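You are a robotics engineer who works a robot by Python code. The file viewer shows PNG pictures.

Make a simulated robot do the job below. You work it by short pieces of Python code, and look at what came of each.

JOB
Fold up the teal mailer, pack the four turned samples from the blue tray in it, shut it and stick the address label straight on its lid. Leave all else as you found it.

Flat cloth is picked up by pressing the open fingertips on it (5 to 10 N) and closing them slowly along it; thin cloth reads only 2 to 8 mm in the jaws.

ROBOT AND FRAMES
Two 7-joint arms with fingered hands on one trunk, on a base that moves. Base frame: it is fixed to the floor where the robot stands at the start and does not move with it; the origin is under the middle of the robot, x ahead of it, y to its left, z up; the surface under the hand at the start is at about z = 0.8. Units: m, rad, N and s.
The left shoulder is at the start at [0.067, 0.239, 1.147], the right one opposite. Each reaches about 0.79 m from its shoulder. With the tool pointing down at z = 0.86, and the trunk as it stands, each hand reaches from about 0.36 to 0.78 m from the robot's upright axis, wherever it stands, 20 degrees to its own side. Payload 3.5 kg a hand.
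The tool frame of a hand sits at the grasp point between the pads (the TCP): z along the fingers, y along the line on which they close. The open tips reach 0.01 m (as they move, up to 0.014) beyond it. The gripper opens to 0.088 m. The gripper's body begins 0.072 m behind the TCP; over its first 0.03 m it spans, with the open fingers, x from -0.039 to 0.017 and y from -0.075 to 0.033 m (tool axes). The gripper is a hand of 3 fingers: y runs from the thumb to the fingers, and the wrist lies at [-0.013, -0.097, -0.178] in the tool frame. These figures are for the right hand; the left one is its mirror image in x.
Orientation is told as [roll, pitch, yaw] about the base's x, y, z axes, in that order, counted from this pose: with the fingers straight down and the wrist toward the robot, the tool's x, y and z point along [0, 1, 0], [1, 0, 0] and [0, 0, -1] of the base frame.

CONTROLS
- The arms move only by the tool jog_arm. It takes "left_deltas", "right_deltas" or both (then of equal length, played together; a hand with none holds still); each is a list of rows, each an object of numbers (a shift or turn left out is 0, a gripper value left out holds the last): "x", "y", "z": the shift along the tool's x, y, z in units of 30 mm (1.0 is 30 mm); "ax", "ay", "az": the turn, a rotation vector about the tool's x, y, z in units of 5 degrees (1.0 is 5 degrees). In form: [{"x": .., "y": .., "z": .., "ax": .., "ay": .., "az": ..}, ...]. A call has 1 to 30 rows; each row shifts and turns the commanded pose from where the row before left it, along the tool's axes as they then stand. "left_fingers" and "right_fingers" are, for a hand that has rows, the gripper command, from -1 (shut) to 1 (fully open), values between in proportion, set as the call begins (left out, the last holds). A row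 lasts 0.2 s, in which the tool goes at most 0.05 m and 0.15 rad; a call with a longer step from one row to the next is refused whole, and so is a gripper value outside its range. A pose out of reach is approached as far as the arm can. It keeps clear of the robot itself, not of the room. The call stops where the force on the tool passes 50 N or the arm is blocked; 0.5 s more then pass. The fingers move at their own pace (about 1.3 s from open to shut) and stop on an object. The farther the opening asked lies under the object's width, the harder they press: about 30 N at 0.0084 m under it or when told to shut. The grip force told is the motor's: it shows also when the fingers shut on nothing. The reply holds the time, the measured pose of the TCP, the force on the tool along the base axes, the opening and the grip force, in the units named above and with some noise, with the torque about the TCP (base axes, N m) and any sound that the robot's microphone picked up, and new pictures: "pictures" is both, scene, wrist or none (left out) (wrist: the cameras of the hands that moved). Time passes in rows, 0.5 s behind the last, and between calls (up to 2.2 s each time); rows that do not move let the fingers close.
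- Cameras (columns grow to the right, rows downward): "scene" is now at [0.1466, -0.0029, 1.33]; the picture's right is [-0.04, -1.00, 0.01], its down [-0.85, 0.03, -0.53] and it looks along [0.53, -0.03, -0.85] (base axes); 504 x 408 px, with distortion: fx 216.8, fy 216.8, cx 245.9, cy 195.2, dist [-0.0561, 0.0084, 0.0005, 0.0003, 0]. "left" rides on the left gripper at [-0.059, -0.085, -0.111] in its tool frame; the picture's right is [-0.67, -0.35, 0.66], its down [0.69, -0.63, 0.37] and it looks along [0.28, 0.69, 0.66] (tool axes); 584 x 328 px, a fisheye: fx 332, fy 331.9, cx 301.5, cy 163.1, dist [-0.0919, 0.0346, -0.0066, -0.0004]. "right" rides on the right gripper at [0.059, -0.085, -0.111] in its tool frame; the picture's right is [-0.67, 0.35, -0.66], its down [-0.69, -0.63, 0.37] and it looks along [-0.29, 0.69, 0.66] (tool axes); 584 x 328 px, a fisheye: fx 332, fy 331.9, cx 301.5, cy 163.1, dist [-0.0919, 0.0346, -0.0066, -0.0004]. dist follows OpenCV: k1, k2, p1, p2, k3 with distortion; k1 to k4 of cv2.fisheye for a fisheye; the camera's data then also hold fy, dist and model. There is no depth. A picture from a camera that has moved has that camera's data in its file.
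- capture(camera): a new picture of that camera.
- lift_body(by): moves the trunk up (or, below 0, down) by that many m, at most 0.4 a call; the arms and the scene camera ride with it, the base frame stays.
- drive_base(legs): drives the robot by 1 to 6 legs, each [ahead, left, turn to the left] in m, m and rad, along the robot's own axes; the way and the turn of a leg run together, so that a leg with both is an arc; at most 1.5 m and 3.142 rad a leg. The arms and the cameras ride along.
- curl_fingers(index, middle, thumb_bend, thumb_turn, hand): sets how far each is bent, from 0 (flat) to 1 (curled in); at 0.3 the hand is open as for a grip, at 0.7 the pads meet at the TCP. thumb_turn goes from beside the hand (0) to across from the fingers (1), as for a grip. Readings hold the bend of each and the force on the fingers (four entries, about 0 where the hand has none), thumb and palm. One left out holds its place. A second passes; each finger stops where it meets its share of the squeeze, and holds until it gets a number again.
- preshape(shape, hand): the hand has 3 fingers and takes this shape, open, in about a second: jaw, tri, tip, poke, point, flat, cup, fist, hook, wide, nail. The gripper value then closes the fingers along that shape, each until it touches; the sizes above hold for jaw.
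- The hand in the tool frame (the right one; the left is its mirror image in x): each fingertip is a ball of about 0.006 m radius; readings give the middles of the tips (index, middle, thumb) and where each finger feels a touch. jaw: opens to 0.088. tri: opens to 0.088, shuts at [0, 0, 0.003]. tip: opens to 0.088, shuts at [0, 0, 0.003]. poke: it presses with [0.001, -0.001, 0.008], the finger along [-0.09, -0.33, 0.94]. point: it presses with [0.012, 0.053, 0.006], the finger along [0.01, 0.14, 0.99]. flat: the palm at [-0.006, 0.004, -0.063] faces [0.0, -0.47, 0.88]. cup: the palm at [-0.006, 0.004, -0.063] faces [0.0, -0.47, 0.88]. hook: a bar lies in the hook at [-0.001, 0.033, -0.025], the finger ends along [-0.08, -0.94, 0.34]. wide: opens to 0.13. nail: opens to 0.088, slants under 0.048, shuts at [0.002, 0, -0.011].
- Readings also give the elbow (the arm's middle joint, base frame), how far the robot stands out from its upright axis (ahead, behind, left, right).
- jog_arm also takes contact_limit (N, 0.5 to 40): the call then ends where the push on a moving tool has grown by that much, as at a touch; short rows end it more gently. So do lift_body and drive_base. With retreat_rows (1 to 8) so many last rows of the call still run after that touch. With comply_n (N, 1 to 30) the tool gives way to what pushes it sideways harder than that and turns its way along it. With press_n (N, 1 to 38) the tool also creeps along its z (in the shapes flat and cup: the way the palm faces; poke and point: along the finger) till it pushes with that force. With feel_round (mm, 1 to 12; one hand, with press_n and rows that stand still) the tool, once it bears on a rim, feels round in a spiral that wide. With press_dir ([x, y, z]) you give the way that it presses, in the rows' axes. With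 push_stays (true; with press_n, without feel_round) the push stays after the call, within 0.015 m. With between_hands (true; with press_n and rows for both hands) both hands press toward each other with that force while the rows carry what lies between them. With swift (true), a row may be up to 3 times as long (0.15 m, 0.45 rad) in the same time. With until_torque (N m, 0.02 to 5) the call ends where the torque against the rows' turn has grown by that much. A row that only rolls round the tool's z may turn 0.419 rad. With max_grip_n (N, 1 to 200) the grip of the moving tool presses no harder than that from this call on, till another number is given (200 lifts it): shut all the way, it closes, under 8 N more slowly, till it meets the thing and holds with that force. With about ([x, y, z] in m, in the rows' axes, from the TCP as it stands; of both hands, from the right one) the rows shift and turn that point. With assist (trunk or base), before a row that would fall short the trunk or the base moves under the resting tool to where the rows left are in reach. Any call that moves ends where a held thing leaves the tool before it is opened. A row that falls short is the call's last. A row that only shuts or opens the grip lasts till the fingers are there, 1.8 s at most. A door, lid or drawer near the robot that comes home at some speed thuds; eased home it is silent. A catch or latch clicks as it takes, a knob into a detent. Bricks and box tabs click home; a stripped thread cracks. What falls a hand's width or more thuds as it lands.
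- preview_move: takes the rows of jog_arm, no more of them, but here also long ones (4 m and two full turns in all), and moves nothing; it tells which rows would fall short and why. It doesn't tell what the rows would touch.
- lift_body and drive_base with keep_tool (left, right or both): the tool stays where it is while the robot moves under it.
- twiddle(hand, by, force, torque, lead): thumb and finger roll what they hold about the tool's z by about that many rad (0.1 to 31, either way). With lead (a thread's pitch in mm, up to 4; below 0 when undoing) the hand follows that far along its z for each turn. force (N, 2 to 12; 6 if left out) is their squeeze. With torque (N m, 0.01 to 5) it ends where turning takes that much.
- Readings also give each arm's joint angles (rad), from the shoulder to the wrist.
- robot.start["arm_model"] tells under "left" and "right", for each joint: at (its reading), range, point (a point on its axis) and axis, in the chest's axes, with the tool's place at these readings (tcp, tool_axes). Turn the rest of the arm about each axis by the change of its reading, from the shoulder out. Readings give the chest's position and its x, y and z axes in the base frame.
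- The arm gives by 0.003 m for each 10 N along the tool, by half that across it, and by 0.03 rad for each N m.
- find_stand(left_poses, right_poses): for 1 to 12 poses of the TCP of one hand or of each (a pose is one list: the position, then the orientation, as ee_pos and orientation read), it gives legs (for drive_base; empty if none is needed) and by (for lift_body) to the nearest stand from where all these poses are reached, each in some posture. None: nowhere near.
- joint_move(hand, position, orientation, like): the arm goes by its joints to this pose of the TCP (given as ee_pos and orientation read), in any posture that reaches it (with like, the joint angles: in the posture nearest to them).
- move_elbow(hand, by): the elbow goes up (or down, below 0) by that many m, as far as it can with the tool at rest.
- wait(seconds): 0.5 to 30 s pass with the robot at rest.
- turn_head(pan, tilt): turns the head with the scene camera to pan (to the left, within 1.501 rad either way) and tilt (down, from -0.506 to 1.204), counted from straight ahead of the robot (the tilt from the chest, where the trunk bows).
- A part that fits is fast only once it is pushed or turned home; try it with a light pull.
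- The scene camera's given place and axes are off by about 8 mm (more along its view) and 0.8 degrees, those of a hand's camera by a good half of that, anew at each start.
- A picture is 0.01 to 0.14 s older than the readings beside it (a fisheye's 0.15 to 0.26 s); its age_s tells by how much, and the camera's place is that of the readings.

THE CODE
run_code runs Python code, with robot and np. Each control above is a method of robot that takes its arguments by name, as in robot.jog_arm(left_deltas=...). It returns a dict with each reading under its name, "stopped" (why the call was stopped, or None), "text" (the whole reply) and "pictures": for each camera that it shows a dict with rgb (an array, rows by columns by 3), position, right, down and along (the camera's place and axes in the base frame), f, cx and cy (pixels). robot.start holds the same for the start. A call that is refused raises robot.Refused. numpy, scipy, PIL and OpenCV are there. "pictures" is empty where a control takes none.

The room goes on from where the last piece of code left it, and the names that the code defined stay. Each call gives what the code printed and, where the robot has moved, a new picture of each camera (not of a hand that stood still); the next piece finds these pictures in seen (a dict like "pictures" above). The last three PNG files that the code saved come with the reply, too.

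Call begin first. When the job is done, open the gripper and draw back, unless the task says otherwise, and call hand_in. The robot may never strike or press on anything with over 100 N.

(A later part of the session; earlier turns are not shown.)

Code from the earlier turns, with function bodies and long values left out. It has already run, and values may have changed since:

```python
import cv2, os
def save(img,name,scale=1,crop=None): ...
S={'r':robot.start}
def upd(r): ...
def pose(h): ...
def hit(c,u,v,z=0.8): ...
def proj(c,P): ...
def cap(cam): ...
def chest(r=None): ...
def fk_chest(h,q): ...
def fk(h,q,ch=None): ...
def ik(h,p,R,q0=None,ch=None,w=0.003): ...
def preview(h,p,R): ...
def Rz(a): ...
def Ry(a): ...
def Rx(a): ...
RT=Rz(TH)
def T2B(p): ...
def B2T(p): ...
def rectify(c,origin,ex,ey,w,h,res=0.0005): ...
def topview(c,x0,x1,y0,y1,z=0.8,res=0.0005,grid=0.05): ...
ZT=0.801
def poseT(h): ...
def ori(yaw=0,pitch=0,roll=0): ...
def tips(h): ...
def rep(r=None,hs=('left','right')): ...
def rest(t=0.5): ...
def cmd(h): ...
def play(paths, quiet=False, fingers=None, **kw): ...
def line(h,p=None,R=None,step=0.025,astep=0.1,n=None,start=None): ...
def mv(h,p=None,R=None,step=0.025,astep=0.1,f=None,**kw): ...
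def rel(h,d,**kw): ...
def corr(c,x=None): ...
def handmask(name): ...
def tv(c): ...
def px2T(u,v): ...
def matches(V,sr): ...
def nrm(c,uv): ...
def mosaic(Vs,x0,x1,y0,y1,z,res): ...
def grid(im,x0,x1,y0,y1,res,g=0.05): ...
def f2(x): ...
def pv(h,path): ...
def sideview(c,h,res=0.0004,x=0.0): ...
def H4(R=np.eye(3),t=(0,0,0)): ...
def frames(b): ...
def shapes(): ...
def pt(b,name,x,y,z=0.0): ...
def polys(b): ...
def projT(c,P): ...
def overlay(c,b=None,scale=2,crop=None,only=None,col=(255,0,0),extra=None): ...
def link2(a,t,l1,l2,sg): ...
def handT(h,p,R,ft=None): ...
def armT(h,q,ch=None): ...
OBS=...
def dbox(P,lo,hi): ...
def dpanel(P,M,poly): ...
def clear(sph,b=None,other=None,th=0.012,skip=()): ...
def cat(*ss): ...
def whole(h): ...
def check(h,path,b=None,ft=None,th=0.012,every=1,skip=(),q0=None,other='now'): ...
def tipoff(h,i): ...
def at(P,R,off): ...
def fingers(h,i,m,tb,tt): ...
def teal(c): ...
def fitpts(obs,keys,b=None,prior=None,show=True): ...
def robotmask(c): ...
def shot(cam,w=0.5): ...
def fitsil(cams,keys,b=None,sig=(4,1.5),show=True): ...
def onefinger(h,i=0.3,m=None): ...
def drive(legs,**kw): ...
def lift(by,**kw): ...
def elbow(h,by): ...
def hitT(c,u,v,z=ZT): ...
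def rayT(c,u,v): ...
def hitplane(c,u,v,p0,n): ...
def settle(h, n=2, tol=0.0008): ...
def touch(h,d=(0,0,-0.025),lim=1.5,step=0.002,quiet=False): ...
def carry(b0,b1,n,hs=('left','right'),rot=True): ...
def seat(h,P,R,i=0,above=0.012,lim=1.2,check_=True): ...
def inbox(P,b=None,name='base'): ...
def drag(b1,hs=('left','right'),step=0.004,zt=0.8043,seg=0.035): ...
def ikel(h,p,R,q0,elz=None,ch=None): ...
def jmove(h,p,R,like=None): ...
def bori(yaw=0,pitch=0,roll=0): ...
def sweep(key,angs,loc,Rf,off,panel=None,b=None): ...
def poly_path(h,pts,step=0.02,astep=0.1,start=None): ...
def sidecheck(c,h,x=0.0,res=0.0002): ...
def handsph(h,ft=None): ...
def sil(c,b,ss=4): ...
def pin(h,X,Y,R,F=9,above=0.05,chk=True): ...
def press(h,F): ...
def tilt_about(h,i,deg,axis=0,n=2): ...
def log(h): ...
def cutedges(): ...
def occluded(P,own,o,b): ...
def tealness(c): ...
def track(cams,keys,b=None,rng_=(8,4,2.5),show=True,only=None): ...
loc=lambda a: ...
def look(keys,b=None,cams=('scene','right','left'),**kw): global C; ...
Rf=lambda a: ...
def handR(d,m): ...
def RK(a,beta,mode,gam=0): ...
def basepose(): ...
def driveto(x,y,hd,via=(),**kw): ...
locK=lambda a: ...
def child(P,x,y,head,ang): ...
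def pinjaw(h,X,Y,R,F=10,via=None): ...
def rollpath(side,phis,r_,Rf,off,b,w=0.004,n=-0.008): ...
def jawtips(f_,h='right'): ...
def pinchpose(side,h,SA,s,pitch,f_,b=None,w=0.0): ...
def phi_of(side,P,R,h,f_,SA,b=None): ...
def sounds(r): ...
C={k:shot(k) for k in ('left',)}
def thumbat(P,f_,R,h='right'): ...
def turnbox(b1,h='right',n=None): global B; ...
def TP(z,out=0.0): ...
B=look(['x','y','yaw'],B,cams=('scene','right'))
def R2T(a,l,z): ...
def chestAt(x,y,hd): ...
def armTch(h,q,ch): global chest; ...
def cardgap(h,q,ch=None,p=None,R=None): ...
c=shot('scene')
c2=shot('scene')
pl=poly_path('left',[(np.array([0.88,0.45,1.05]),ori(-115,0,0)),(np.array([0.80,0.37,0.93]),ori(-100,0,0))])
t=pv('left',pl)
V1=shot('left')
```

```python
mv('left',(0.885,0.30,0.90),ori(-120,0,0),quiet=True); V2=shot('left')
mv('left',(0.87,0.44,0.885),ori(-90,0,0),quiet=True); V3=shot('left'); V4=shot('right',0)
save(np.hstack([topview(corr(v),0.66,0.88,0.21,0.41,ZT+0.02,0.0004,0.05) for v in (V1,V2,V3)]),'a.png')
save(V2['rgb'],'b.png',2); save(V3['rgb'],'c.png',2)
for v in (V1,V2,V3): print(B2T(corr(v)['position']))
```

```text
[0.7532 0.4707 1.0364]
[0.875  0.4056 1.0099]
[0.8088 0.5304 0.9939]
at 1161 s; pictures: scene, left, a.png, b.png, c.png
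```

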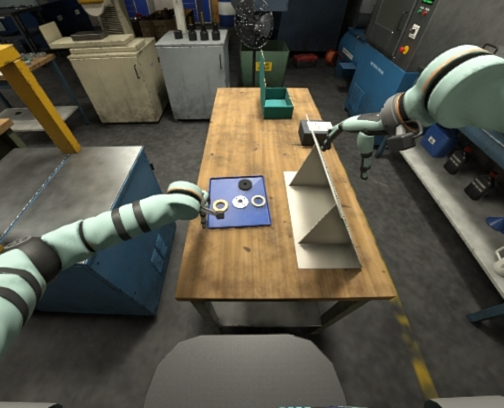

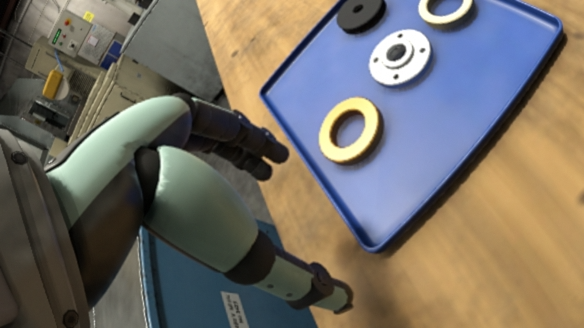

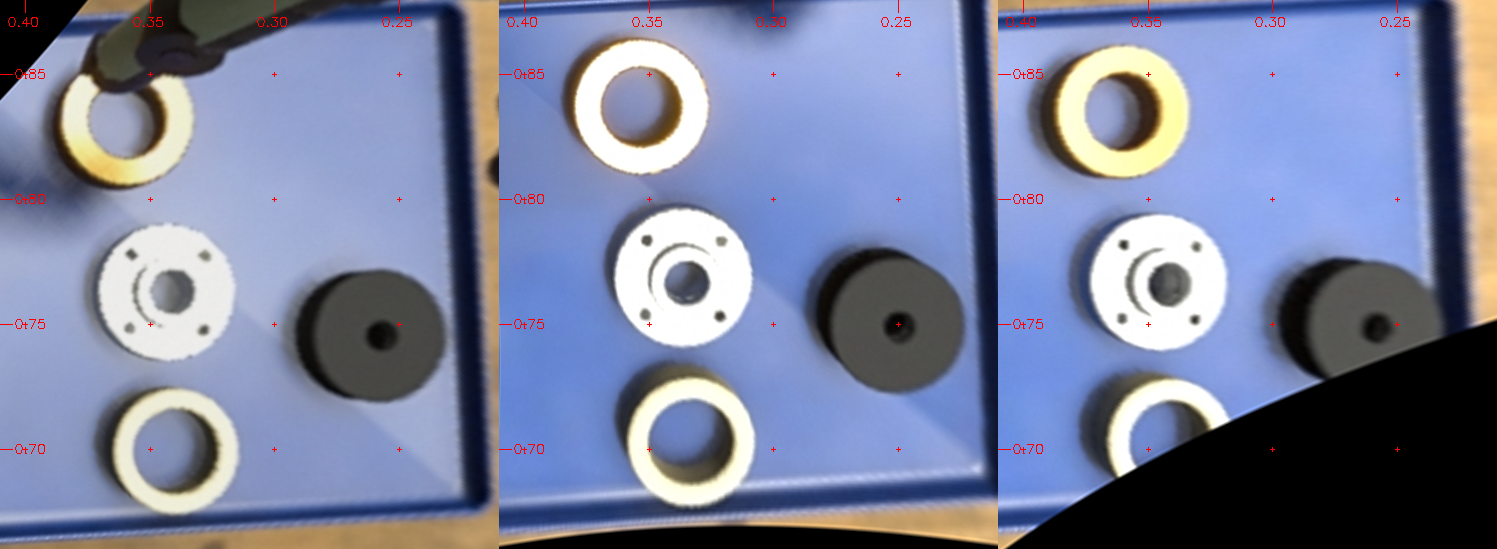

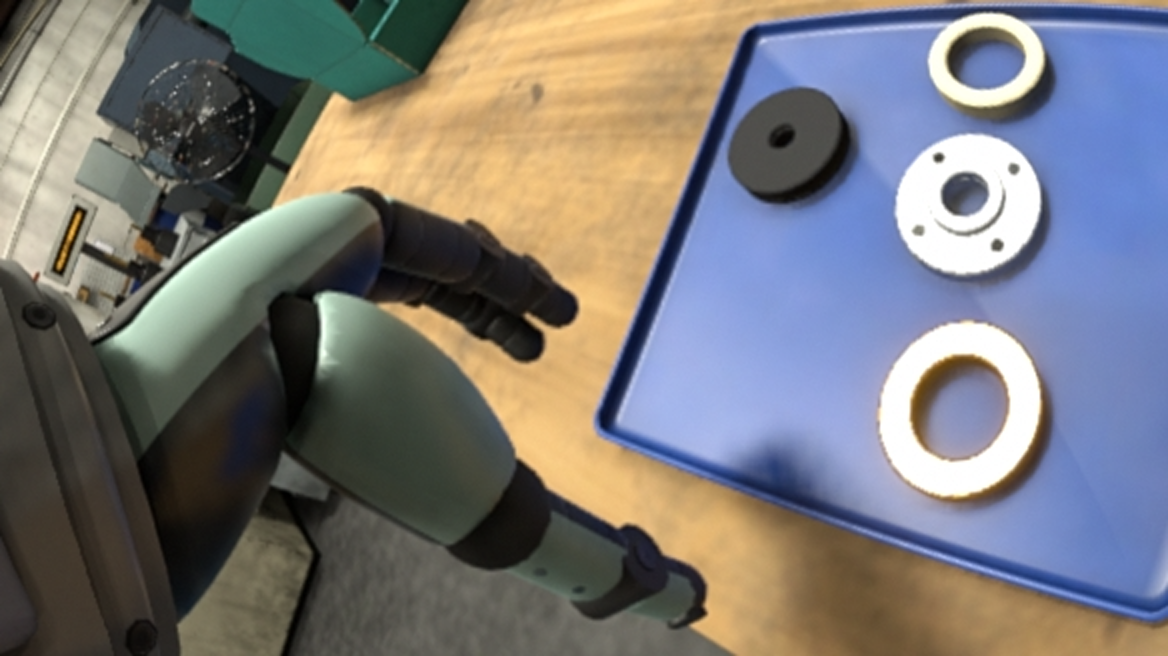

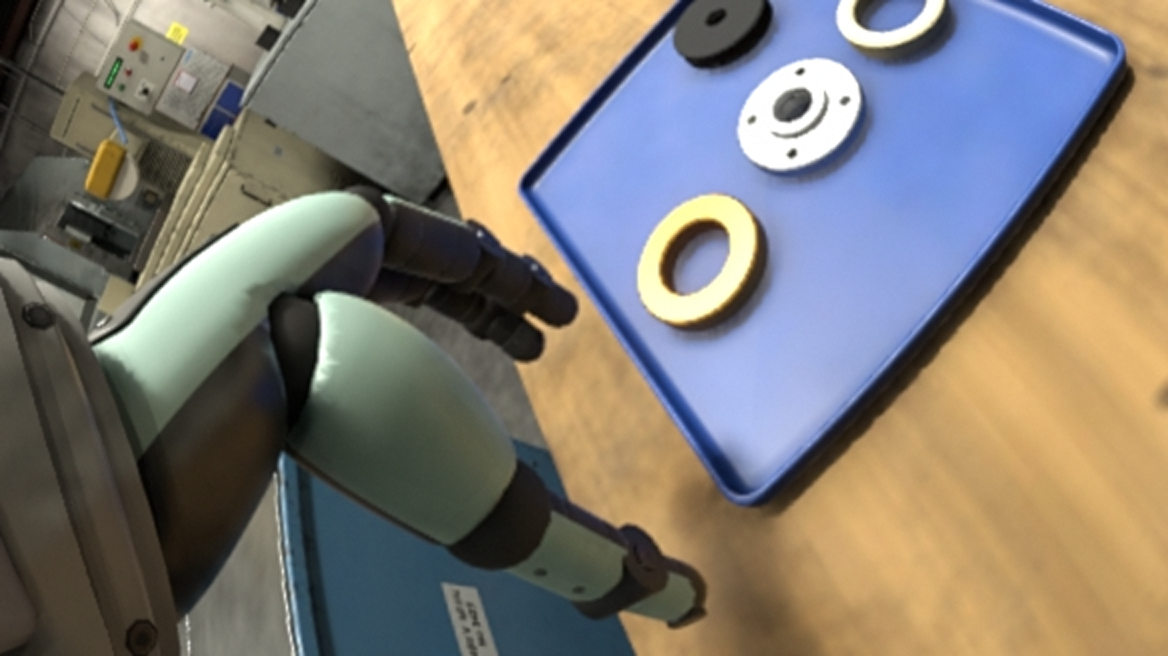

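```python
SM=dict(brass=[0.8355,0.351,0.012,0.056],flange=[0.7635,0.334,0.009,0.058],white=[0.698,0.333,0.013,0.0525],black=[0.745,0.247,0.013,0.055])
print([jawtips(f_,'left').round(4).tolist() for f_ in (0.7,0.5,0.3,0.2)])
def circ(c,P,r,n=24): 
    a=np.linspace(0,2*np.pi,n,endpoint=False); return np.array(P)+np.stack([r*np.cos(a),r*np.sin(a),0*a],1)
def showS(c,name,w=0.05,res=0.00015):
    x,y,z,d=SM[name]; im=topview(corr(c),x-w,x+w,y-w,y+w,ZT+z,res,0.01*0)
    n=int(w/res); cv2.circle(im,(n,n),int(d/2/res),(255,0,0),1,cv2.LINE_AA); cv2.drawMarker(im,(n,n),(255,0,0),cv2.MARKER_CROSS,20,1)
    return im
x,y,z,d=SM['brass']
mv('left',(x,y,ZT+0.07),ori(-90,0,0),quiet=True); mv('left',(x,y,ZT+0.035),step=0.01)
c=shot('left'); save(showS(c,'brass'),'a.png')
```

```text
[[[-0.0055, 0.0429, 0.0033], [0.0097, 0.0442, 0.0031], [-0.0002, -0.0438, 0.0021]], [[-0.0054, 0.0386, 0.0033], [0.0095, 0.04, 0.0031], [-0.0001, -0.0397, 0.0027]], [[-0.0052, 0.0343, 0.0034], [0.0091, 0.0349, 0.0031], [0.0001, -0.0353, 0.0034]], [[-0.0051, 0.0323, 0.0032], [0.0092, 0.0324, 0.0026], [-0.0, -0.0332, 0.0031]]]
t=1165.0 stop=None
 left: p=[0.8358 0.3517 0.8361] ypr=[-90.2  -0.1   0. ] F=[-0.5  0.4 -0.5] ff=[0.1, 0.1, 0.0, 0.0, 0.0, 0.1] open=0.0756 g=0.0
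at 1166 s; pictures: scene, left, a.png
```

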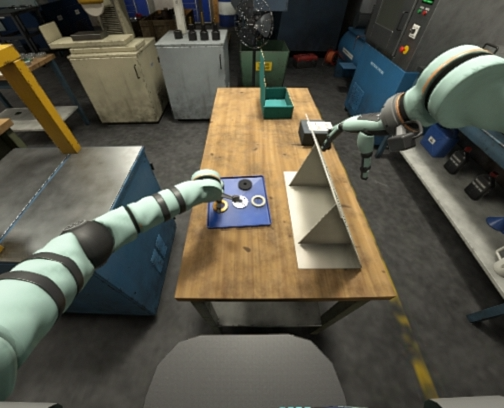

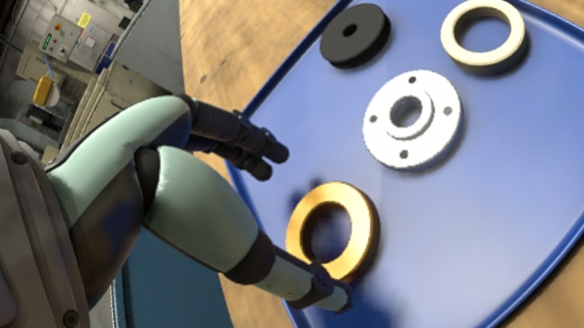

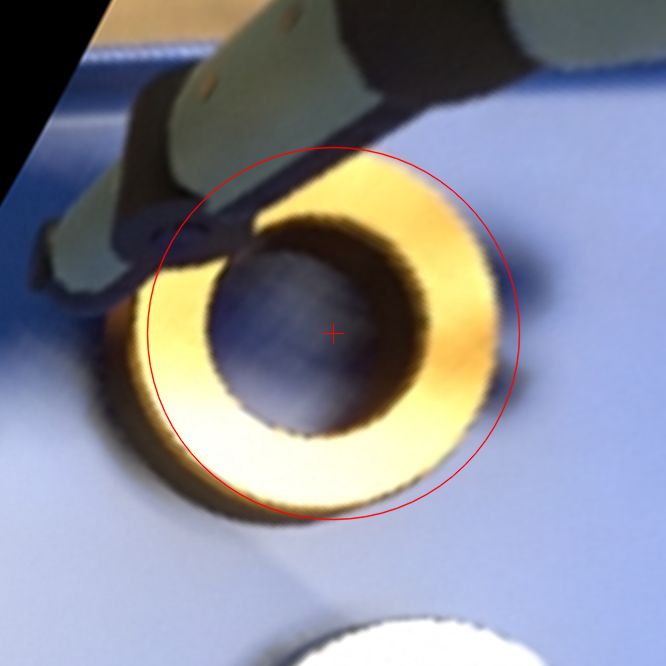

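```python
def grabS(h,g=15):
    r=touch(h,(0,0,-0.03),1.5,step=0.002); rest(); print('touch z',(poseT(h)[0][2]-ZT).round(4),(tips(h)[:,2]-ZT).round(4),S['r'][h+'_finger forces'],r['stopped'])
mv('left',(0.8355,0.353,ZT+0.028),step=0.005,quiet=True)
grabS('left'); c=shot('left',0); save(showS(c,'brass'),'a.png')
```

```text
t=1170.9 stop=stopped in row 10 (left hand): the force on the tool changed by as much as was asked; the commanded pose now lies on the row's line, as far along as the tool got
 left: p=[0.8353 0.3537 0.8141] ypr=[-90.2  -0.1   0. ] F=[-1.2  1.   0.7] ff=[0.0, 0.1, 0.0, 0.0, 0.0, 0.0] open=0.0756 g=0.0
touch z 0.0132 [0.0096 0.0108 0.0101] [0.1, 0.1, 0.0, 0.0, 0.0, 0.1] stopped in row 10 (left hand): the force on the tool changed by as much as was asked; the commanded pose now lies on the row's line, as far along as the tool got
at 1172 s; pictures: scene, left, a.png
```

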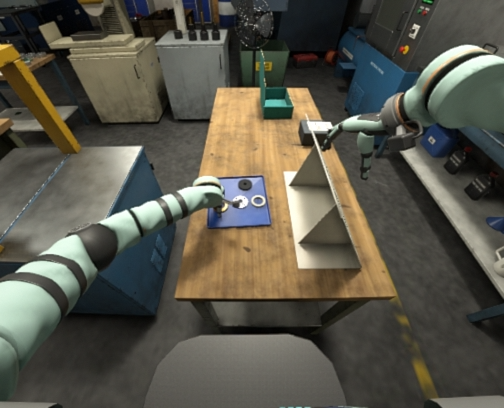

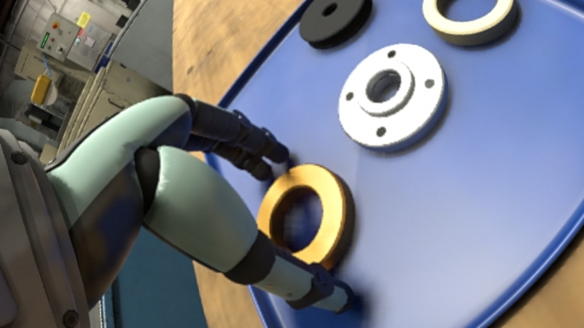

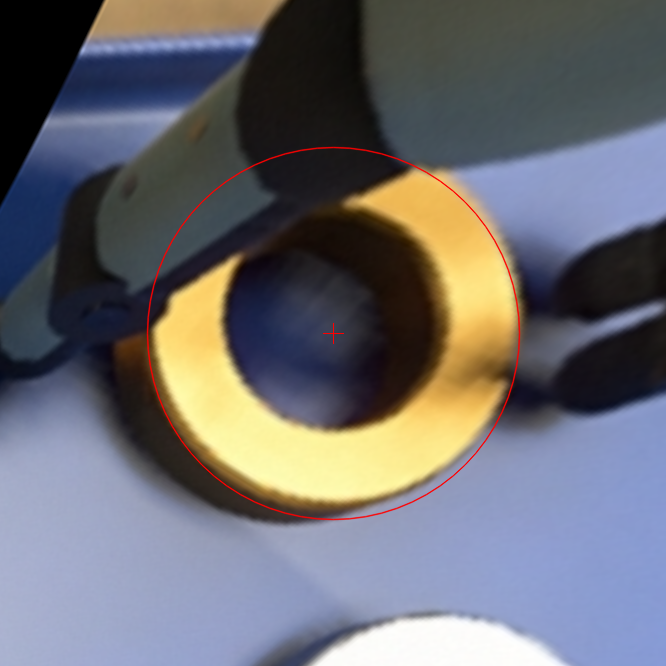

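```python
def creep(h,d=(0,0,-0.001),n=8,F=1.0):
    for i in range(n):
        ff=S['r'][h+'_finger forces']
        if sum(ff[:5])>F: break
        p,R=cmd(h); play({h:[(p+np.array(d),R)]*2},quiet=True)
    print('creep',i,(poseT(h)[0]-[0,0,ZT]).round(4),(tips(h)[:,2]-ZT).round(4),S['r'][h+'_finger forces'])
creep('left')
```

```text
creep 1 [0.835  0.3536 0.0128] [0.0093 0.0097 0.0096] [0.0, 1.4, 0.1, 0.1, 0.0, 0.0]
at 1174 s; pictures: scene
```

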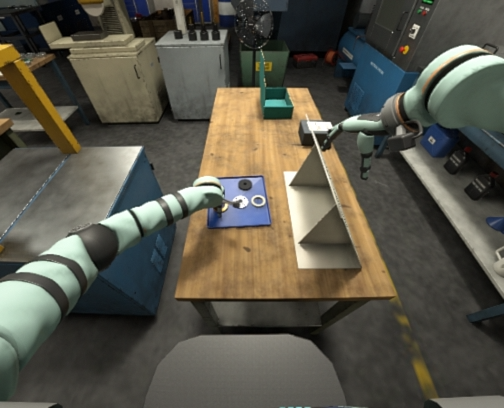

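```python
p,R=cmd('left'); p=p+[0,0,0.0003]
play({'left':[(p,R)]*6},fingers={'left':-0.2},max_grip_n=16); rest(); rep(hs=('left',)); print(tips('left').round(4))
rel('left',(0,0,0.03),step=0.005); rest(); rep(hs=('left',))
```

```text
t=1178.0 stop=None
 left: p=[0.836  0.353  0.8149] ypr=[-90.2  -0.2   0.1] F=[-0.5 -0.4  1.3] ff=[10.5, 7.3, 0.0, 0.1, 15.8, 0.1] open=0.0493 g=16.2
  !left_touch: [[-0.0041, 0.0258, 0.0048], [0.0098, 0.0265, 0.0049], [-0.0006, -0.0284, 0.0027]]
t=1178.8 stop=None
 left: p=[0.8361 0.353  0.8148] ypr=[-90.2  -0.2   0.1] F=[-1.2 -0.8  1.9] ff=[10.5, 7.4, 0.0, 0.1, 15.6, 0.0] open=0.0493 g=16.0
  !left_touch: [[-0.0042, 0.026, 0.0038], [0.0085, 0.0264, 0.0052], [-0.0006, -0.0292, 0.0026]]
[[0.8309 0.3241 0.811 ]
 [0.8458 0.3239 0.8114]
 [0.8366 0.3861 0.8115]]
t=1180.5 stop=None
 left: p=[0.8363 0.352  0.8447] ypr=[-90.2  -0.1  -0.1] F=[ 0.1 -0.7 -1.2] ff=[10.0, 5.7, 0.0, 0.0, 15.7, 0.0] open=0.049 g=15.9
  !left_touch: [[-0.0036, 0.0267, 0.0037], [0.009, 0.0265, 0.0042], [-0.0006, -0.0282, 0.0031]]
t=1181.1 stop=None
 left: p=[0.8365 0.352  0.8444] ypr=[-90.2   0.   -0.1] F=[-0.1 -0.2 -1.7] ff=[10.0, 6.2, 0.0, 0.0, 15.9, 0.0] open=0.0492 g=16.2
  !left_touch: [[-0.0046, 0.0265, 0.004], [0.0086, 0.026, 0.0032], [0.0012, -0.03, 0.0036]]
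at 1181 s; pictures: scene, left
```

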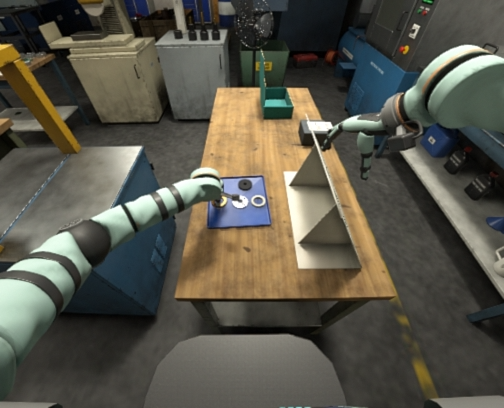

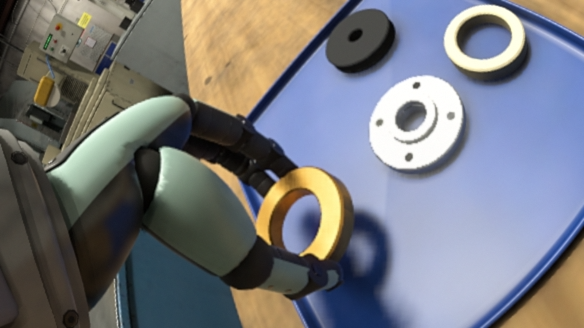

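```python
hd=np.degrees(basepose()[2])
pl=poly_path('left',[(np.array([0.8365,0.38,0.95]),ori(-95,0,0)),(R2T(0.42,0.2,1.15),ori(hd-30,0,0))])
check('left',pl,B,every=2,th=0.04); t=pv('left',pl); print(t)
if 'every row' in t: play({'left':pl})
r=driveto(1.05,0.945,-90); rep()
x,y,z,d=SM['white']
pl=poly_path('right',[(np.array([0.78,0.40,1.0]),ori(-95,0,0)),(np.array([x+0.02,y,0.92]),ori(-100,0,0)),(np.array([x,y,ZT+0.035]),ori(-100,0,0))])
q=check('right',pl+[(np.array([x,y,ZT+0.013]),ori(-100,0,0))],B,every=2,th=0.08,skip=('table','tray')); print(pv('right',pl), fk('right',q)[2][3]@RT)
```

```text
left ikerr 0.0 q [ 1.02  1.35 -0.55  2.24  1.88 -1.57  1.06] {'tray': (33, 'index2', 0)}
every row is in reach
t=1187.8 stop=None
 left: p=[0.9536 0.5306 1.1499] ypr=[-119.9   -0.2    0.1] F=[ 0.4 -0.7 -2.2] ff=[9.8, 6.2, 0.0, 0.0, 15.8, 0.1] open=0.0489 g=15.9
  !left_touch: [[-0.0043, 0.0247, 0.0041], [0.0094, 0.0256, 0.0028], [0.0003, -0.0298, 0.0025]]
base [1.0441 0.9409] -90.0 None
t=1190.9 stop=None
 left: p=[1.247  0.5248 1.1504] ypr=[-119.8   -0.2   -0.1] F=[ 0.9  0.8 -2.2] ff=[9.6, 6.6, 0.0, 0.1, 16.1, 0.1] open=0.0491 g=15.8
 right: p=[0.845  0.5009 1.1515] ypr=[-59.7  -0.1  -0.2] F=[-0.2 -0.6 -0.5] ff=[0.1, 0.1, 0.1, 0.0, 0.0, 0.0] open=0.0807 g=0.0
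  !left_touch: [[-0.0036, 0.0251, 0.0035], [0.0087, 0.0258, 0.0029], [0.0009, -0.0306, 0.0033]]
right ikerr 0.0 q [ 0.97  0.86 -1.29  1.04  1.02 -0.71  1.15] {'card3': (36, 'fore', 22), 'card1': (78, 'wr', 22), 'card2': (78, 'fore', 22)}
every row is in reach [0.6339 0.6755 1.1257]
at 1192 s; pictures: scene, right, left
```

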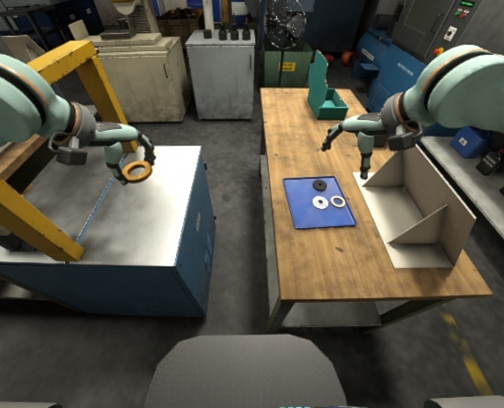

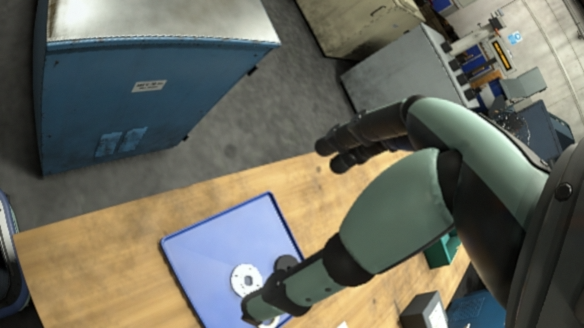

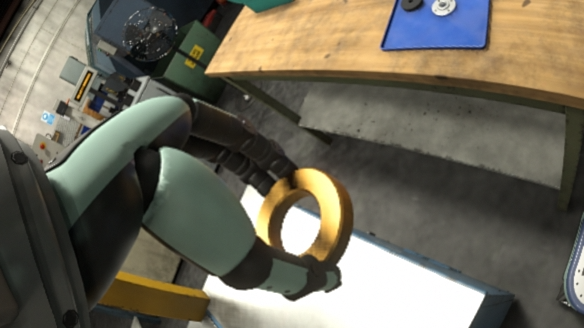

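```python
x,y,z,d=SM['white']
def gap(h): return clear(whole(h),B,None,0.08,skip=('table','tray'))
mv('right',(0.78,0.40,1.0),ori(-95,0,0),f=0.65,quiet=True); print(gap('right'),B2T(S['r']['right_elbow']))
mv('right',(x+0.02,y,0.90),ori(-97,0,0),quiet=True); g=gap('right'); print(g,B2T(S['r']['right_elbow']))
if min([v[0] for v in g.values()]+[99])>40:
    mv('right',(x,y,ZT+0.035),ori(-97,0,0),step=0.01); print(gap('right'),B2T(S['r']['right_elbow']))
c=shot('right'); save(showS(c,'white'),'a.png')
```

```text
{} [0.578  0.699  1.2304]
{'card3': (53, 'fore')} [0.604  0.6812 1.1705]
t=1200.0 stop=None
 right: p=[0.7007 0.3339 0.8357] ypr=[-96.8   0.   -0.1] F=[-0.3 -0.   0. ] ff=[0.0, 0.0, 0.1, 0.0, 0.0, 0.0] open=0.0746 g=0.0
  !left_touch: [[-0.0041, 0.0246, 0.003], [0.0089, 0.0248, 0.0015], [0.0012, -0.0303, 0.003]]
{'card3': (32, 'fore')} [0.6212 0.6815 1.1404]
at 1200 s; pictures: scene, right, a.png
```

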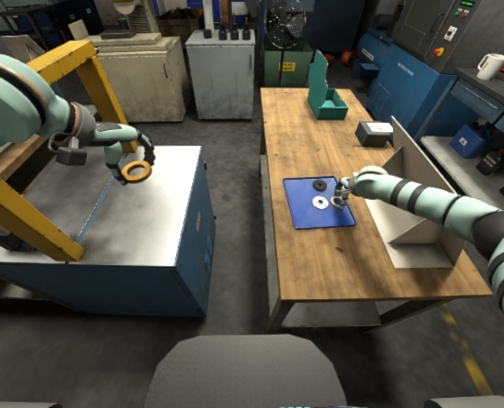

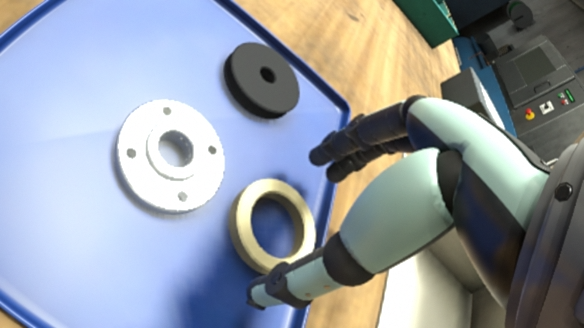

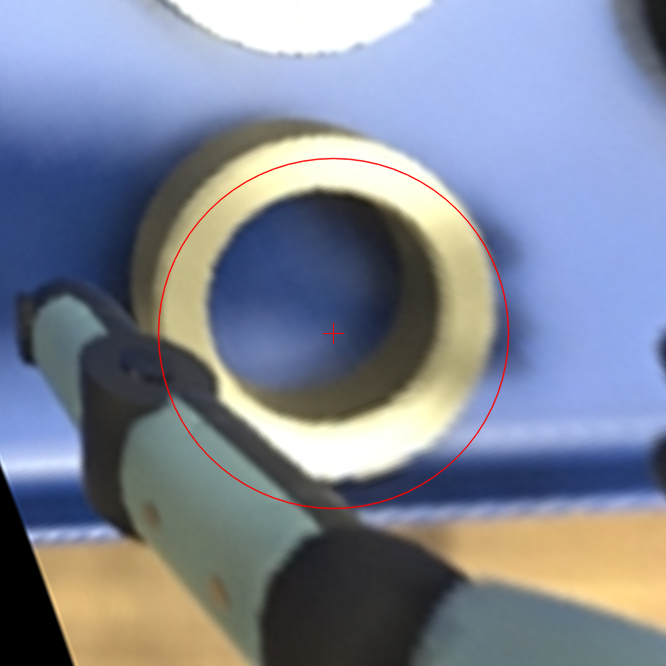

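```python
def take(h,g=16):
    creep(h)
    p,R=cmd(h); p=p+[0,0,0.0003]
    play({h:[(p,R)]*6},fingers={h:-0.2},max_grip_n=g,quiet=True); rest(); rep(hs=(h,))
    rel(h,(0,0,0.03),step=0.005,quiet=True); rest(); rep(hs=(h,))
mv('right',(0.701,0.334,ZT+0.025),step=0.005,quiet=True)
mv('right',(0.701,0.334,ZT+0.0155),step=0.002,contact_limit=4); print(gap('right'))
take('right')
```

```text
t=1202.9 stop=None
 right: p=[0.7027 0.3354 0.8145] ypr=[-96.8   0.   -0.1] F=[ 0.6 -0.8  0. ] ff=[0.1, 0.0, 0.0, 0.0, 0.1, 0.0] open=0.0746 g=0.1
  !left_touch: [[-0.0037, 0.0259, 0.0028], [0.0085, 0.0249, 0.0019], [0.0013, -0.0291, 0.0029]]
{'card2': (77, 'fore'), 'card3': (31, 'fore')}
creep 3 [0.7033 0.3345 0.0122] [0.0078 0.0096 0.0092] [0.1, 2.3, 0.0, 0.1, 0.0, 0.0]
t=1206.9 stop=None
 right: p=[0.7029 0.3336 0.8131] ypr=[-96.7  -0.1  -0.2] F=[ 0.  -1.4  2.9] ff=[9.8, 7.2, 0.0, 0.1, 14.9, 0.0] open=0.0435 g=16.0
  !left_touch: [[-0.0039, 0.0254, 0.003], [0.0083, 0.0252, 0.003], [-0.0013, -0.0299, 0.0027]]
  !right_touch: [[0.004, 0.025, 0.0034], [-0.0079, 0.0269, 0.0046], [-0.0002, -0.0258, 0.0037]]
t=1209.3 stop=None
 right: p=[0.7022 0.3356 0.8437] ypr=[-96.7   0.1  -0.2] F=[-0.7  0.2  0.1] ff=[9.2, 5.9, 0.0, 0.0, 14.9, 0.0] open=0.043 g=15.9
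  !left_touch: [[-0.0053, 0.0256, 0.0032], [0.0095, 0.0256, 0.0027], [0.0005, -0.0301, 0.0028]]
  !right_touch: [[0.0039, 0.0244, 0.0027], [-0.0091, 0.0262, 0.0032], [0.0006, -0.0249, 0.0029]]
at 1209 s; pictures: scene, right
```

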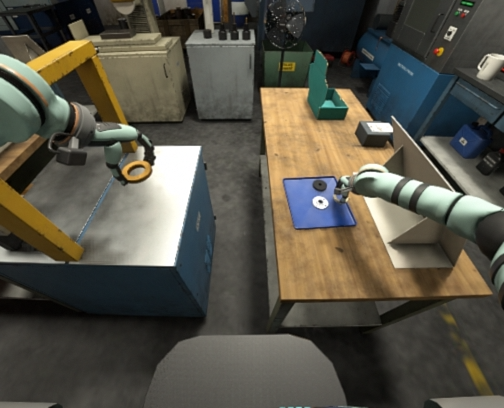

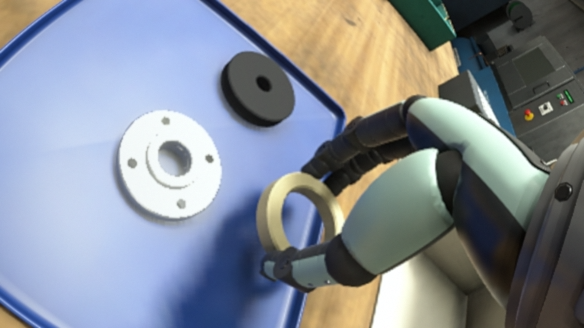

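```python
hd=np.degrees(basepose()[2])
pl=poly_path('right',[(np.array([0.72,0.335,0.90]),ori(-97,0,0)),(np.array([0.78,0.40,1.0]),ori(-95,0,0)),(R2T(0.43,-0.2,1.15),ori(hd+30,0,0))])
check('right',pl,B,every=2,th=0.06); play({'right':pl})
def tofront(y=-0.38,x=0.0):
    driveto(0.40,1.03,-45,via=[(basepose()[0],1.02,-90),(0.55,1.03,-45)])
    driveto(-0.11,0.65,0,via=[(-0.04,0.80,0)])
    driveto(x,y,0,via=[(-0.11,y,0)])
tofront(); rep()
upd(robot.turn_head(pan=0.0,tilt=0.8))
B=look(['x','y','yaw','K','F'],B,cams=('scene',),rng_=(12,8,4,2.5))
save(overlay(C['scene'],B,3,(130,60,380,290)),'a.png')
```

```text
right ikerr 0.0 q [ 1.39  1.48 -1.03  2.21  1.83 -1.27  0.98] {'card3': (39, 'fore', 0), 'tray': (35, 'middle2', 0), 'table': (52, 'middle2', 0)}
t=1213.7 stop=None
 right: p=[0.8457 0.5102 1.1496] ypr=[-59.9   0.1   0.1] F=[-0.1  0.3 -0.4] ff=[9.2, 6.5, 0.1, 0.0, 15.2, 0.0] open=0.042 g=16.0
  !left_touch: [[-0.0044, 0.0246, 0.0025], [0.0087, 0.025, 0.0036], [0.0016, -0.03, 0.0024]]
  !right_touch: [[0.0027, 0.0238, 0.0033], [-0.0075, 0.0264, 0.0027], [-0.0013, -0.0254, 0.0016]]
base [0.3953 1.0334] -45.4 None
base [-0.1057  0.6511] -0.2 None
base [ 0.0029 -0.3804] 0.3 None
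t=1235.7 stop=None
 left: p=[ 0.4214 -0.1769  1.1506] ypr=[-29.7  -0.1  -0.1] F=[-0.4 -0.6 -2.1] ff=[9.7, 5.5, 0.0, 0.0, 14.9, 0.0] open=0.0487 g=16.0
 right: p=[ 0.4348 -0.5793  1.1468] ypr=[30.3  0.1  0.1] F=[-0.6  0.2  0.2] ff=[8.0, 7.6, 0.0, 0.0, 14.5, 0.0] open=0.0414 g=15.9
  !left_touch: [[-0.0031, 0.0253, 0.0036], [0.0091, 0.0244, 0.0027], [0.0019, -0.0304, 0.0031]]
  !right_touch: [[0.0027, 0.024, 0.0031], [-0.0087, 0.0275, 0.0034], [-0.0016, -0.0238, 0.0034]]
{'x': 0.5769, 'y': -0.3749, 'yaw': 0.8, 'K': 92.1, 'F': 76.8} | DL:11/0.4 DR:22/0.4 F:25/0.2 FL:6/0.1 FR:5/0.1 IL:16/0.1 IR:8/0.4 SL:1/0.2 SR:1/0.2 Tuck:31/0.1 base:8/0.3
at 1237 s; pictures: scene, right, left, a.png
```

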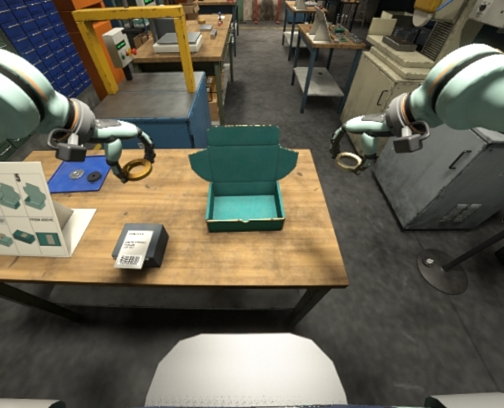

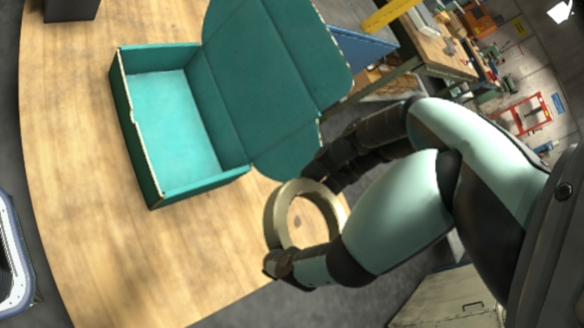

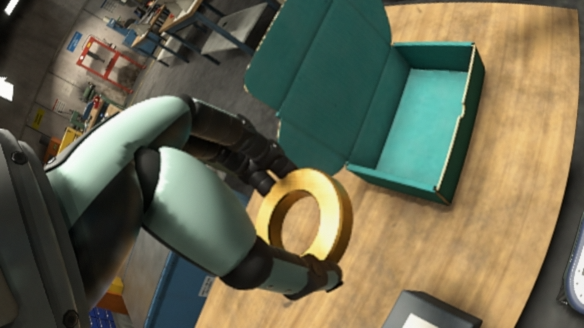

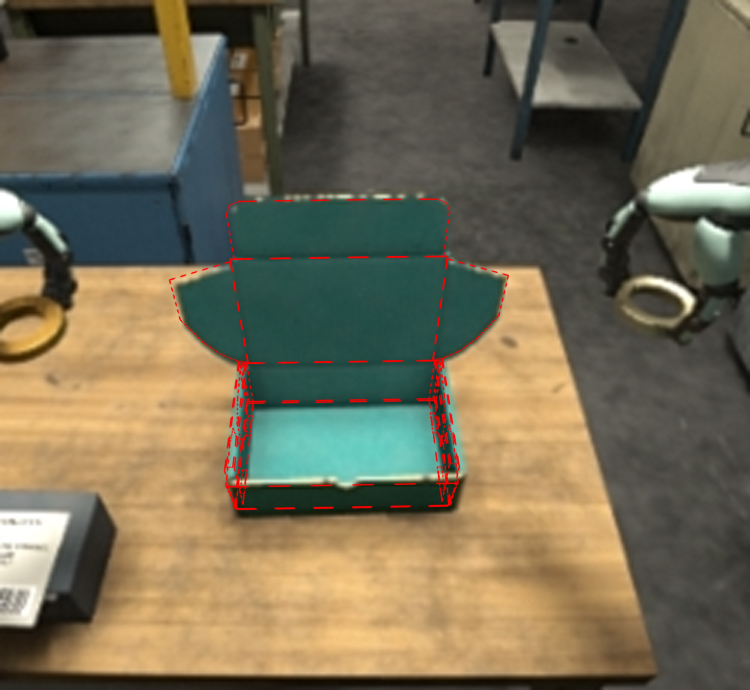

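```python
lift(-0.10); driveto(0.06,-0.38,0)
B=dict(B,x=0.566,y=-0.38,yaw=1,K=89,F=87)
B=look(['x','y','yaw','K','F','Lid'],B,rng_=(12,8,4,2.5))
save(overlay(C['scene'],B,3,(120,30,380,280)),'a.png'); save(overlay(C['left'],B,2),'b.png'); save(overlay(C['right'],B,2),'c.png'); rep()
```

```text
chest [ 0.0241 -0.381   1.1258] [0.9463, 0.2762, -0.168] None
base [ 0.0607 -0.3838] 0.2 None
{'x': 0.5666, 'y': -0.3802, 'yaw': 1.4, 'K': 85.6, 'F': 87.0, 'Lid': 4.4} | DL:21/0.3 DR:17/0.5 F:69/0.1 FR:1/0.2 IL:22/0.4 IR:34/0.2 SL:16/0.3 SR:15/0.4 Tuck:48/0.3 base:17/0.1
t=1241.5 stop=None
 left: p=[ 0.4771 -0.1767  1.0495] ypr=[-29.7  -0.2   0. ] F=[-0.3  0.6 -0.9] ff=[9.6, 5.5, 0.0, 0.1, 15.0, 0.1] open=0.0487 g=16.6
 right: p=[ 0.4922 -0.5795  1.0484] ypr=[30.3  0.1  0.3] F=[ 0.5 -0.  -0.6] ff=[7.3, 7.4, 0.0, 0.0, 14.0, 0.0] open=0.0415 g=16.2
  !left_touch: [[-0.0041, 0.0254, 0.0023], [0.0091, 0.0253, 0.0037], [0.0009, -0.0301, 0.0037]]
  !right_touch: [[0.0023, 0.0234, 0.0037], [-0.0083, 0.0272, 0.0028], [-0.0019, -0.0245, 0.0024]]
at 1241 s; pictures: scene, right, left, a.png, b.png, c.png
```

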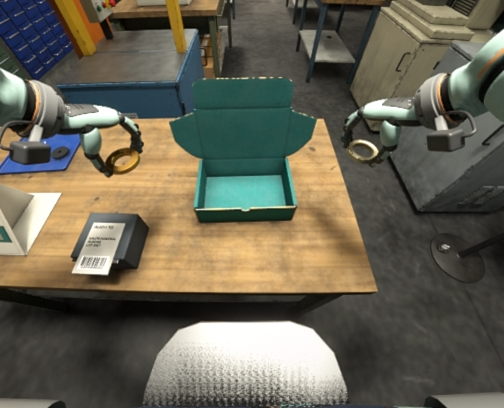

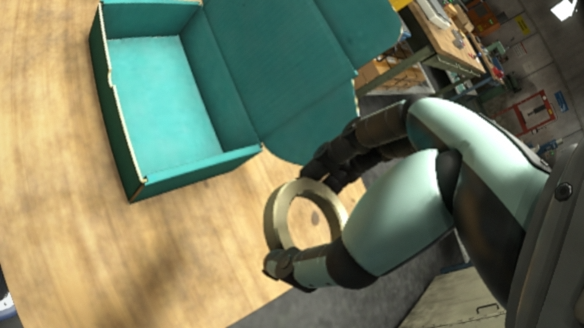

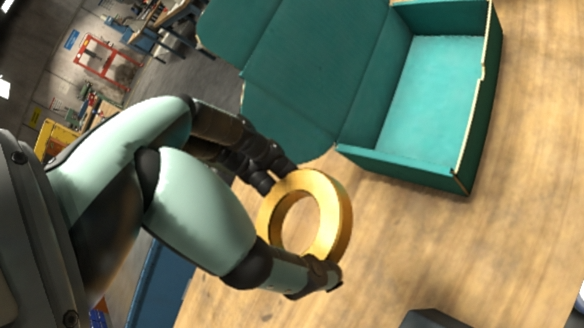

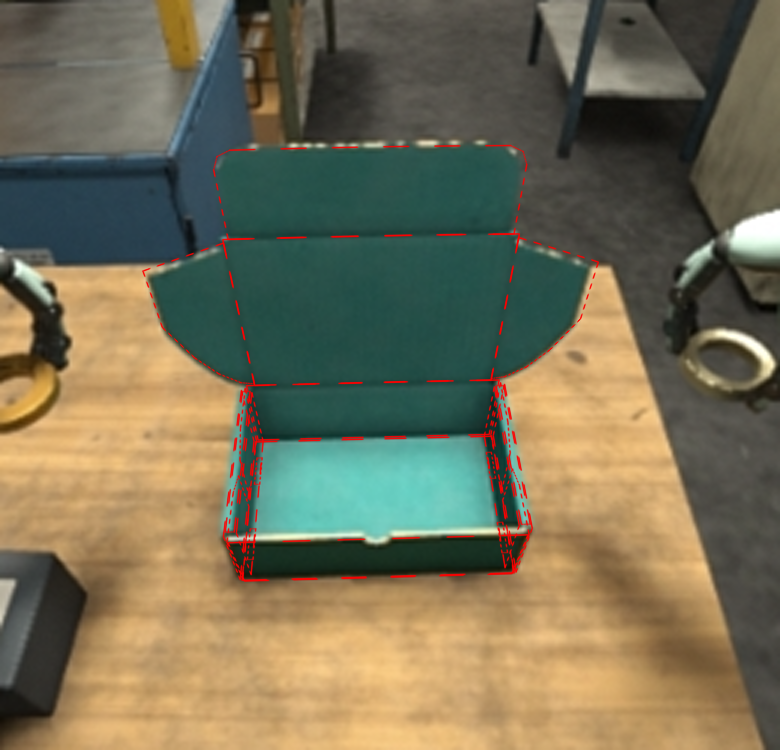

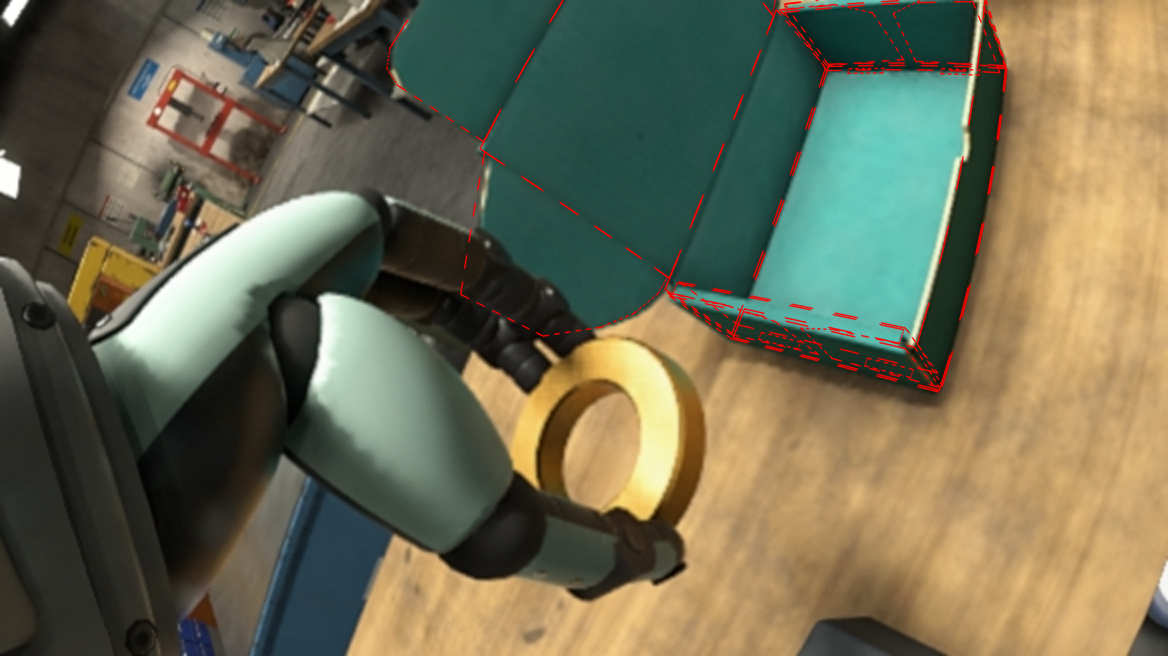

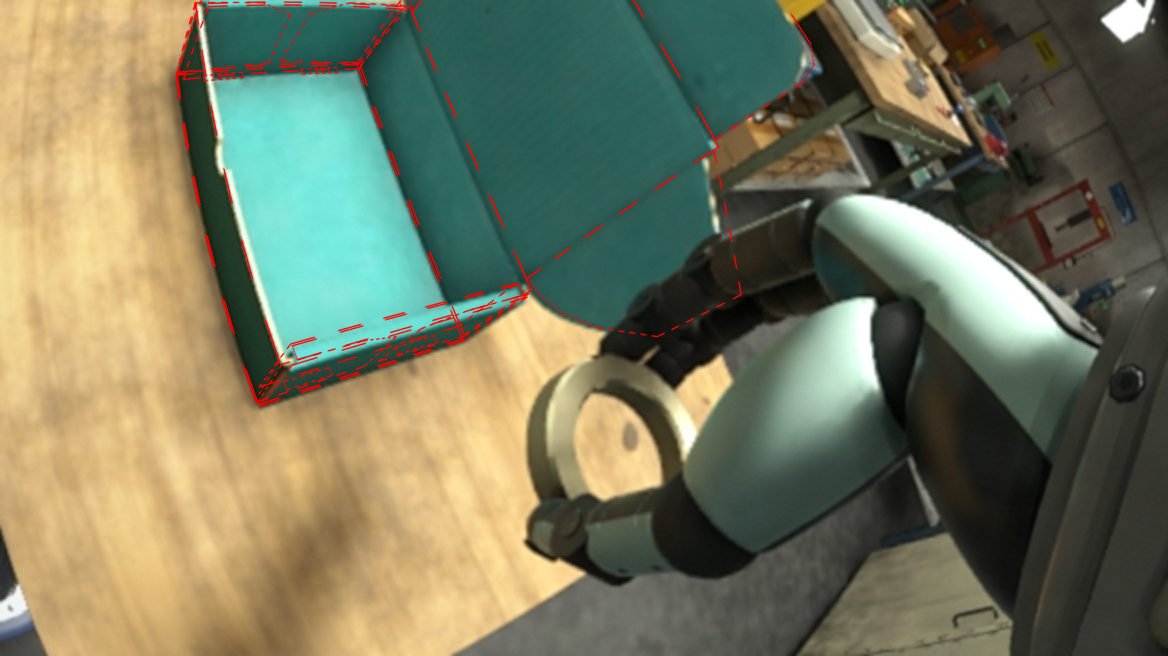

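```python
for h,sg in (('left',1),('right',-1)):
  for (X,Y) in ((0.036,0.064),(0.032,0.06),(-0.018,0.033)):
    for yaw in (40,55,70,85):
        P=pt(B,'base',X,sg*Y); P[2]=ZT+0.012; R=bori(-sg*yaw,0,0)
        q,e=ik(h,T2B(P),RT@R)
        print(h,X,Y,yaw,round(e,3),clear(cat(handT(h,P,R,jawtips(0.45,h)),armT(h,q)),B,None,0.015,skip=('table','base')))
```

```text
left 0.036 0.064 40 0.0 {'K': (-8, 'middle1'), 'Lid': (9, 'middle1'), 'IL': (12, 'thumb1')}
left 0.036 0.064 55 0.0 {'K': (0, 'middle1'), 'KL': (11, 'thumb1'), 'Lid': (13, 'middle1'), 'SL': (14, 'thumb1'), 'TL': (11, 'thumb1'), 'IL': (4, 'thumb1')}
left 0.036 0.064 70 0.0 {'K': (11, 'middle1'), 'KL': (6, 'thumb1'), 'Lid': (13, 'wr'), 'DL': (10, 'wr'), 'SL': (8, 'thumb1'), 'TL': (7, 'thumb1'), 'IL': (-2, 'thumb1')}
left 0.036 0.064 85 0.0 {'KL': (3, 'thumb1'), 'Lid': (-3, 'wr'), 'DL': (-11, 'fore'), 'SL': (5, 'thumb1'), 'TL': (4, 'thumb1'), 'IL': (-5, 'thumb1')}
left 0.032 0.06 40 0.0 {'K': (-4, 'middle1'), 'Lid': (13, 'middle1')}
left 0.032 0.06 55 0.0 {'K': (4, 'middle1'), 'IL': (8, 'thumb1')}
left 0.032 0.06 70 0.0 {'KL': (10, 'thumb1'), 'DL': (14, 'wr'), 'SL': (12, 'thumb1'), 'TL': (10, 'thumb1'), 'IL': (2, 'thumb1')}
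left 0.032 0.06 85 0.0 {'KL': (7, 'thumb1'), 'Lid': (-1, 'wr'), 'DL': (-7, 'fore'), 'SL': (9, 'thumb1'), 'TL': (8, 'thumb1'), 'IL': (-1, 'thumb1')}
left -0.018 0.033 40 0.0 {}
left -0.018 0.033 55 0.0 {}
left -0.018 0.033 70 0.0 {}
left -0.018 0.033 85 0.0 {}
right 0.036 0.064 40 0.0 {'K': (-8, 'middle1'), 'Lid': (9, 'middle1'), 'IR': (12, 'thumb1')}
right 0.036 0.064 55 0.0 {'K': (0, 'middle1'), 'KR': (11, 'thumb1'), 'Lid': (13, 'middle1'), 'SR': (14, 'thumb1'), 'TR': (11, 'thumb1'), 'IR': (4, 'thumb1')}
right 0.036 0.064 70 0.0 {'K': (11, 'middle1'), 'KR': (6, 'thumb1'), 'Lid': (13, 'wr'), 'DR': (9, 'wr'), 'SR': (8, 'thumb1'), 'TR': (7, 'thumb1'), 'IR': (-2, 'thumb1')}
right 0.036 0.064 85 0.0 {'KR': (3, 'thumb1'), 'Lid': (-3, 'wr'), 'DR': (-12, 'fore'), 'SR': (5, 'thumb1'), 'TR': (4, 'thumb1'), 'IR': (-5, 'thumb1')}
right 0.032 0.06 40 0.0 {'K': (-4, 'middle1'), 'Lid': (13, 'middle1')}
right 0.032 0.06 55 0.0 {'K': (4, 'middle1'), 'IR': (8, 'thumb1')}
right 0.032 0.06 70 0.0 {'KR': (10, 'thumb1'), 'DR': (13, 'wr'), 'SR': (12, 'thumb1'), 'TR': (10, 'thumb1'), 'IR': (2, 'thumb1')}
right 0.032 0.06 85 0.0 {'KR': (7, 'thumb1'), 'Lid': (-1, 'wr'), 'DR': (-8, 'fore'), 'SR': (9, 'thumb1'), 'TR': (8, 'thumb1'), 'IR': (-1, 'thumb1')}
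right -0.018 0.033 40 0.0 {}
right -0.018 0.033 55 0.0 {}
right -0.018 0.033 70 0.0 {}
right -0.018 0.033 85 0.0 {}
at 1241 s; pictures: none, as the robot has not moved
```

```python
def place(h,X,Y,yaw,f=0.4):
    P=pt(B,'base',X,Y); R=bori(yaw,0,0)
    hi=np.r_[P[:2]-[0.02,0],0.93]; mid=np.r_[P[:2]-[0.005,0],0.885]; lo=np.r_[P[:2],ZT+0.022]
    pl=poly_path(h,[(hi,R),(mid,R)]); pl2=poly_path(h,[(lo,R)],step=0.008,start=(mid,R))
    check(h,pl+pl2,B,every=2,th=0.015,skip=('base','table')); t=pv(h,pl+pl2); print(t)
    if 'every row' not in t: return
    play({h:pl},quiet=True); r=play({h:pl2},contact_limit=3)
    return P,R
P,R=place('left',0.028,0.06,-57)
c=shot('left'); save(overlay(c,B,2),'a.png')
```

```text
left ikerr 0.0 q [ 1.07  0.74 -0.95  1.66  1.42 -1.14  0.36] {'IL': (8, 'thumb1', 20), 'TL': (10, 'thumb1', 20), 'K': (12, 'middle1', 21)}
every row is in reach
t=1247.5 stop=None
 left: p=[ 0.5937 -0.3201  0.8233] ypr=[-55.4  -0.2  -0.2] F=[ 0.   0.5 -1.3] ff=[9.5, 5.4, 0.0, 0.1, 14.8, 0.0] open=0.0486 g=16.0
  !left_touch: [[-0.0039, 0.0252, 0.0032], [0.0085, 0.0248, 0.0026], [0.0013, -0.03, 0.0029]]
  !right_touch: [[0.0034, 0.0229, 0.0032], [-0.0076, 0.0258, 0.0031], [-0.0023, -0.0245, 0.0017]]
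at 1248 s; pictures: scene, left, a.png
```

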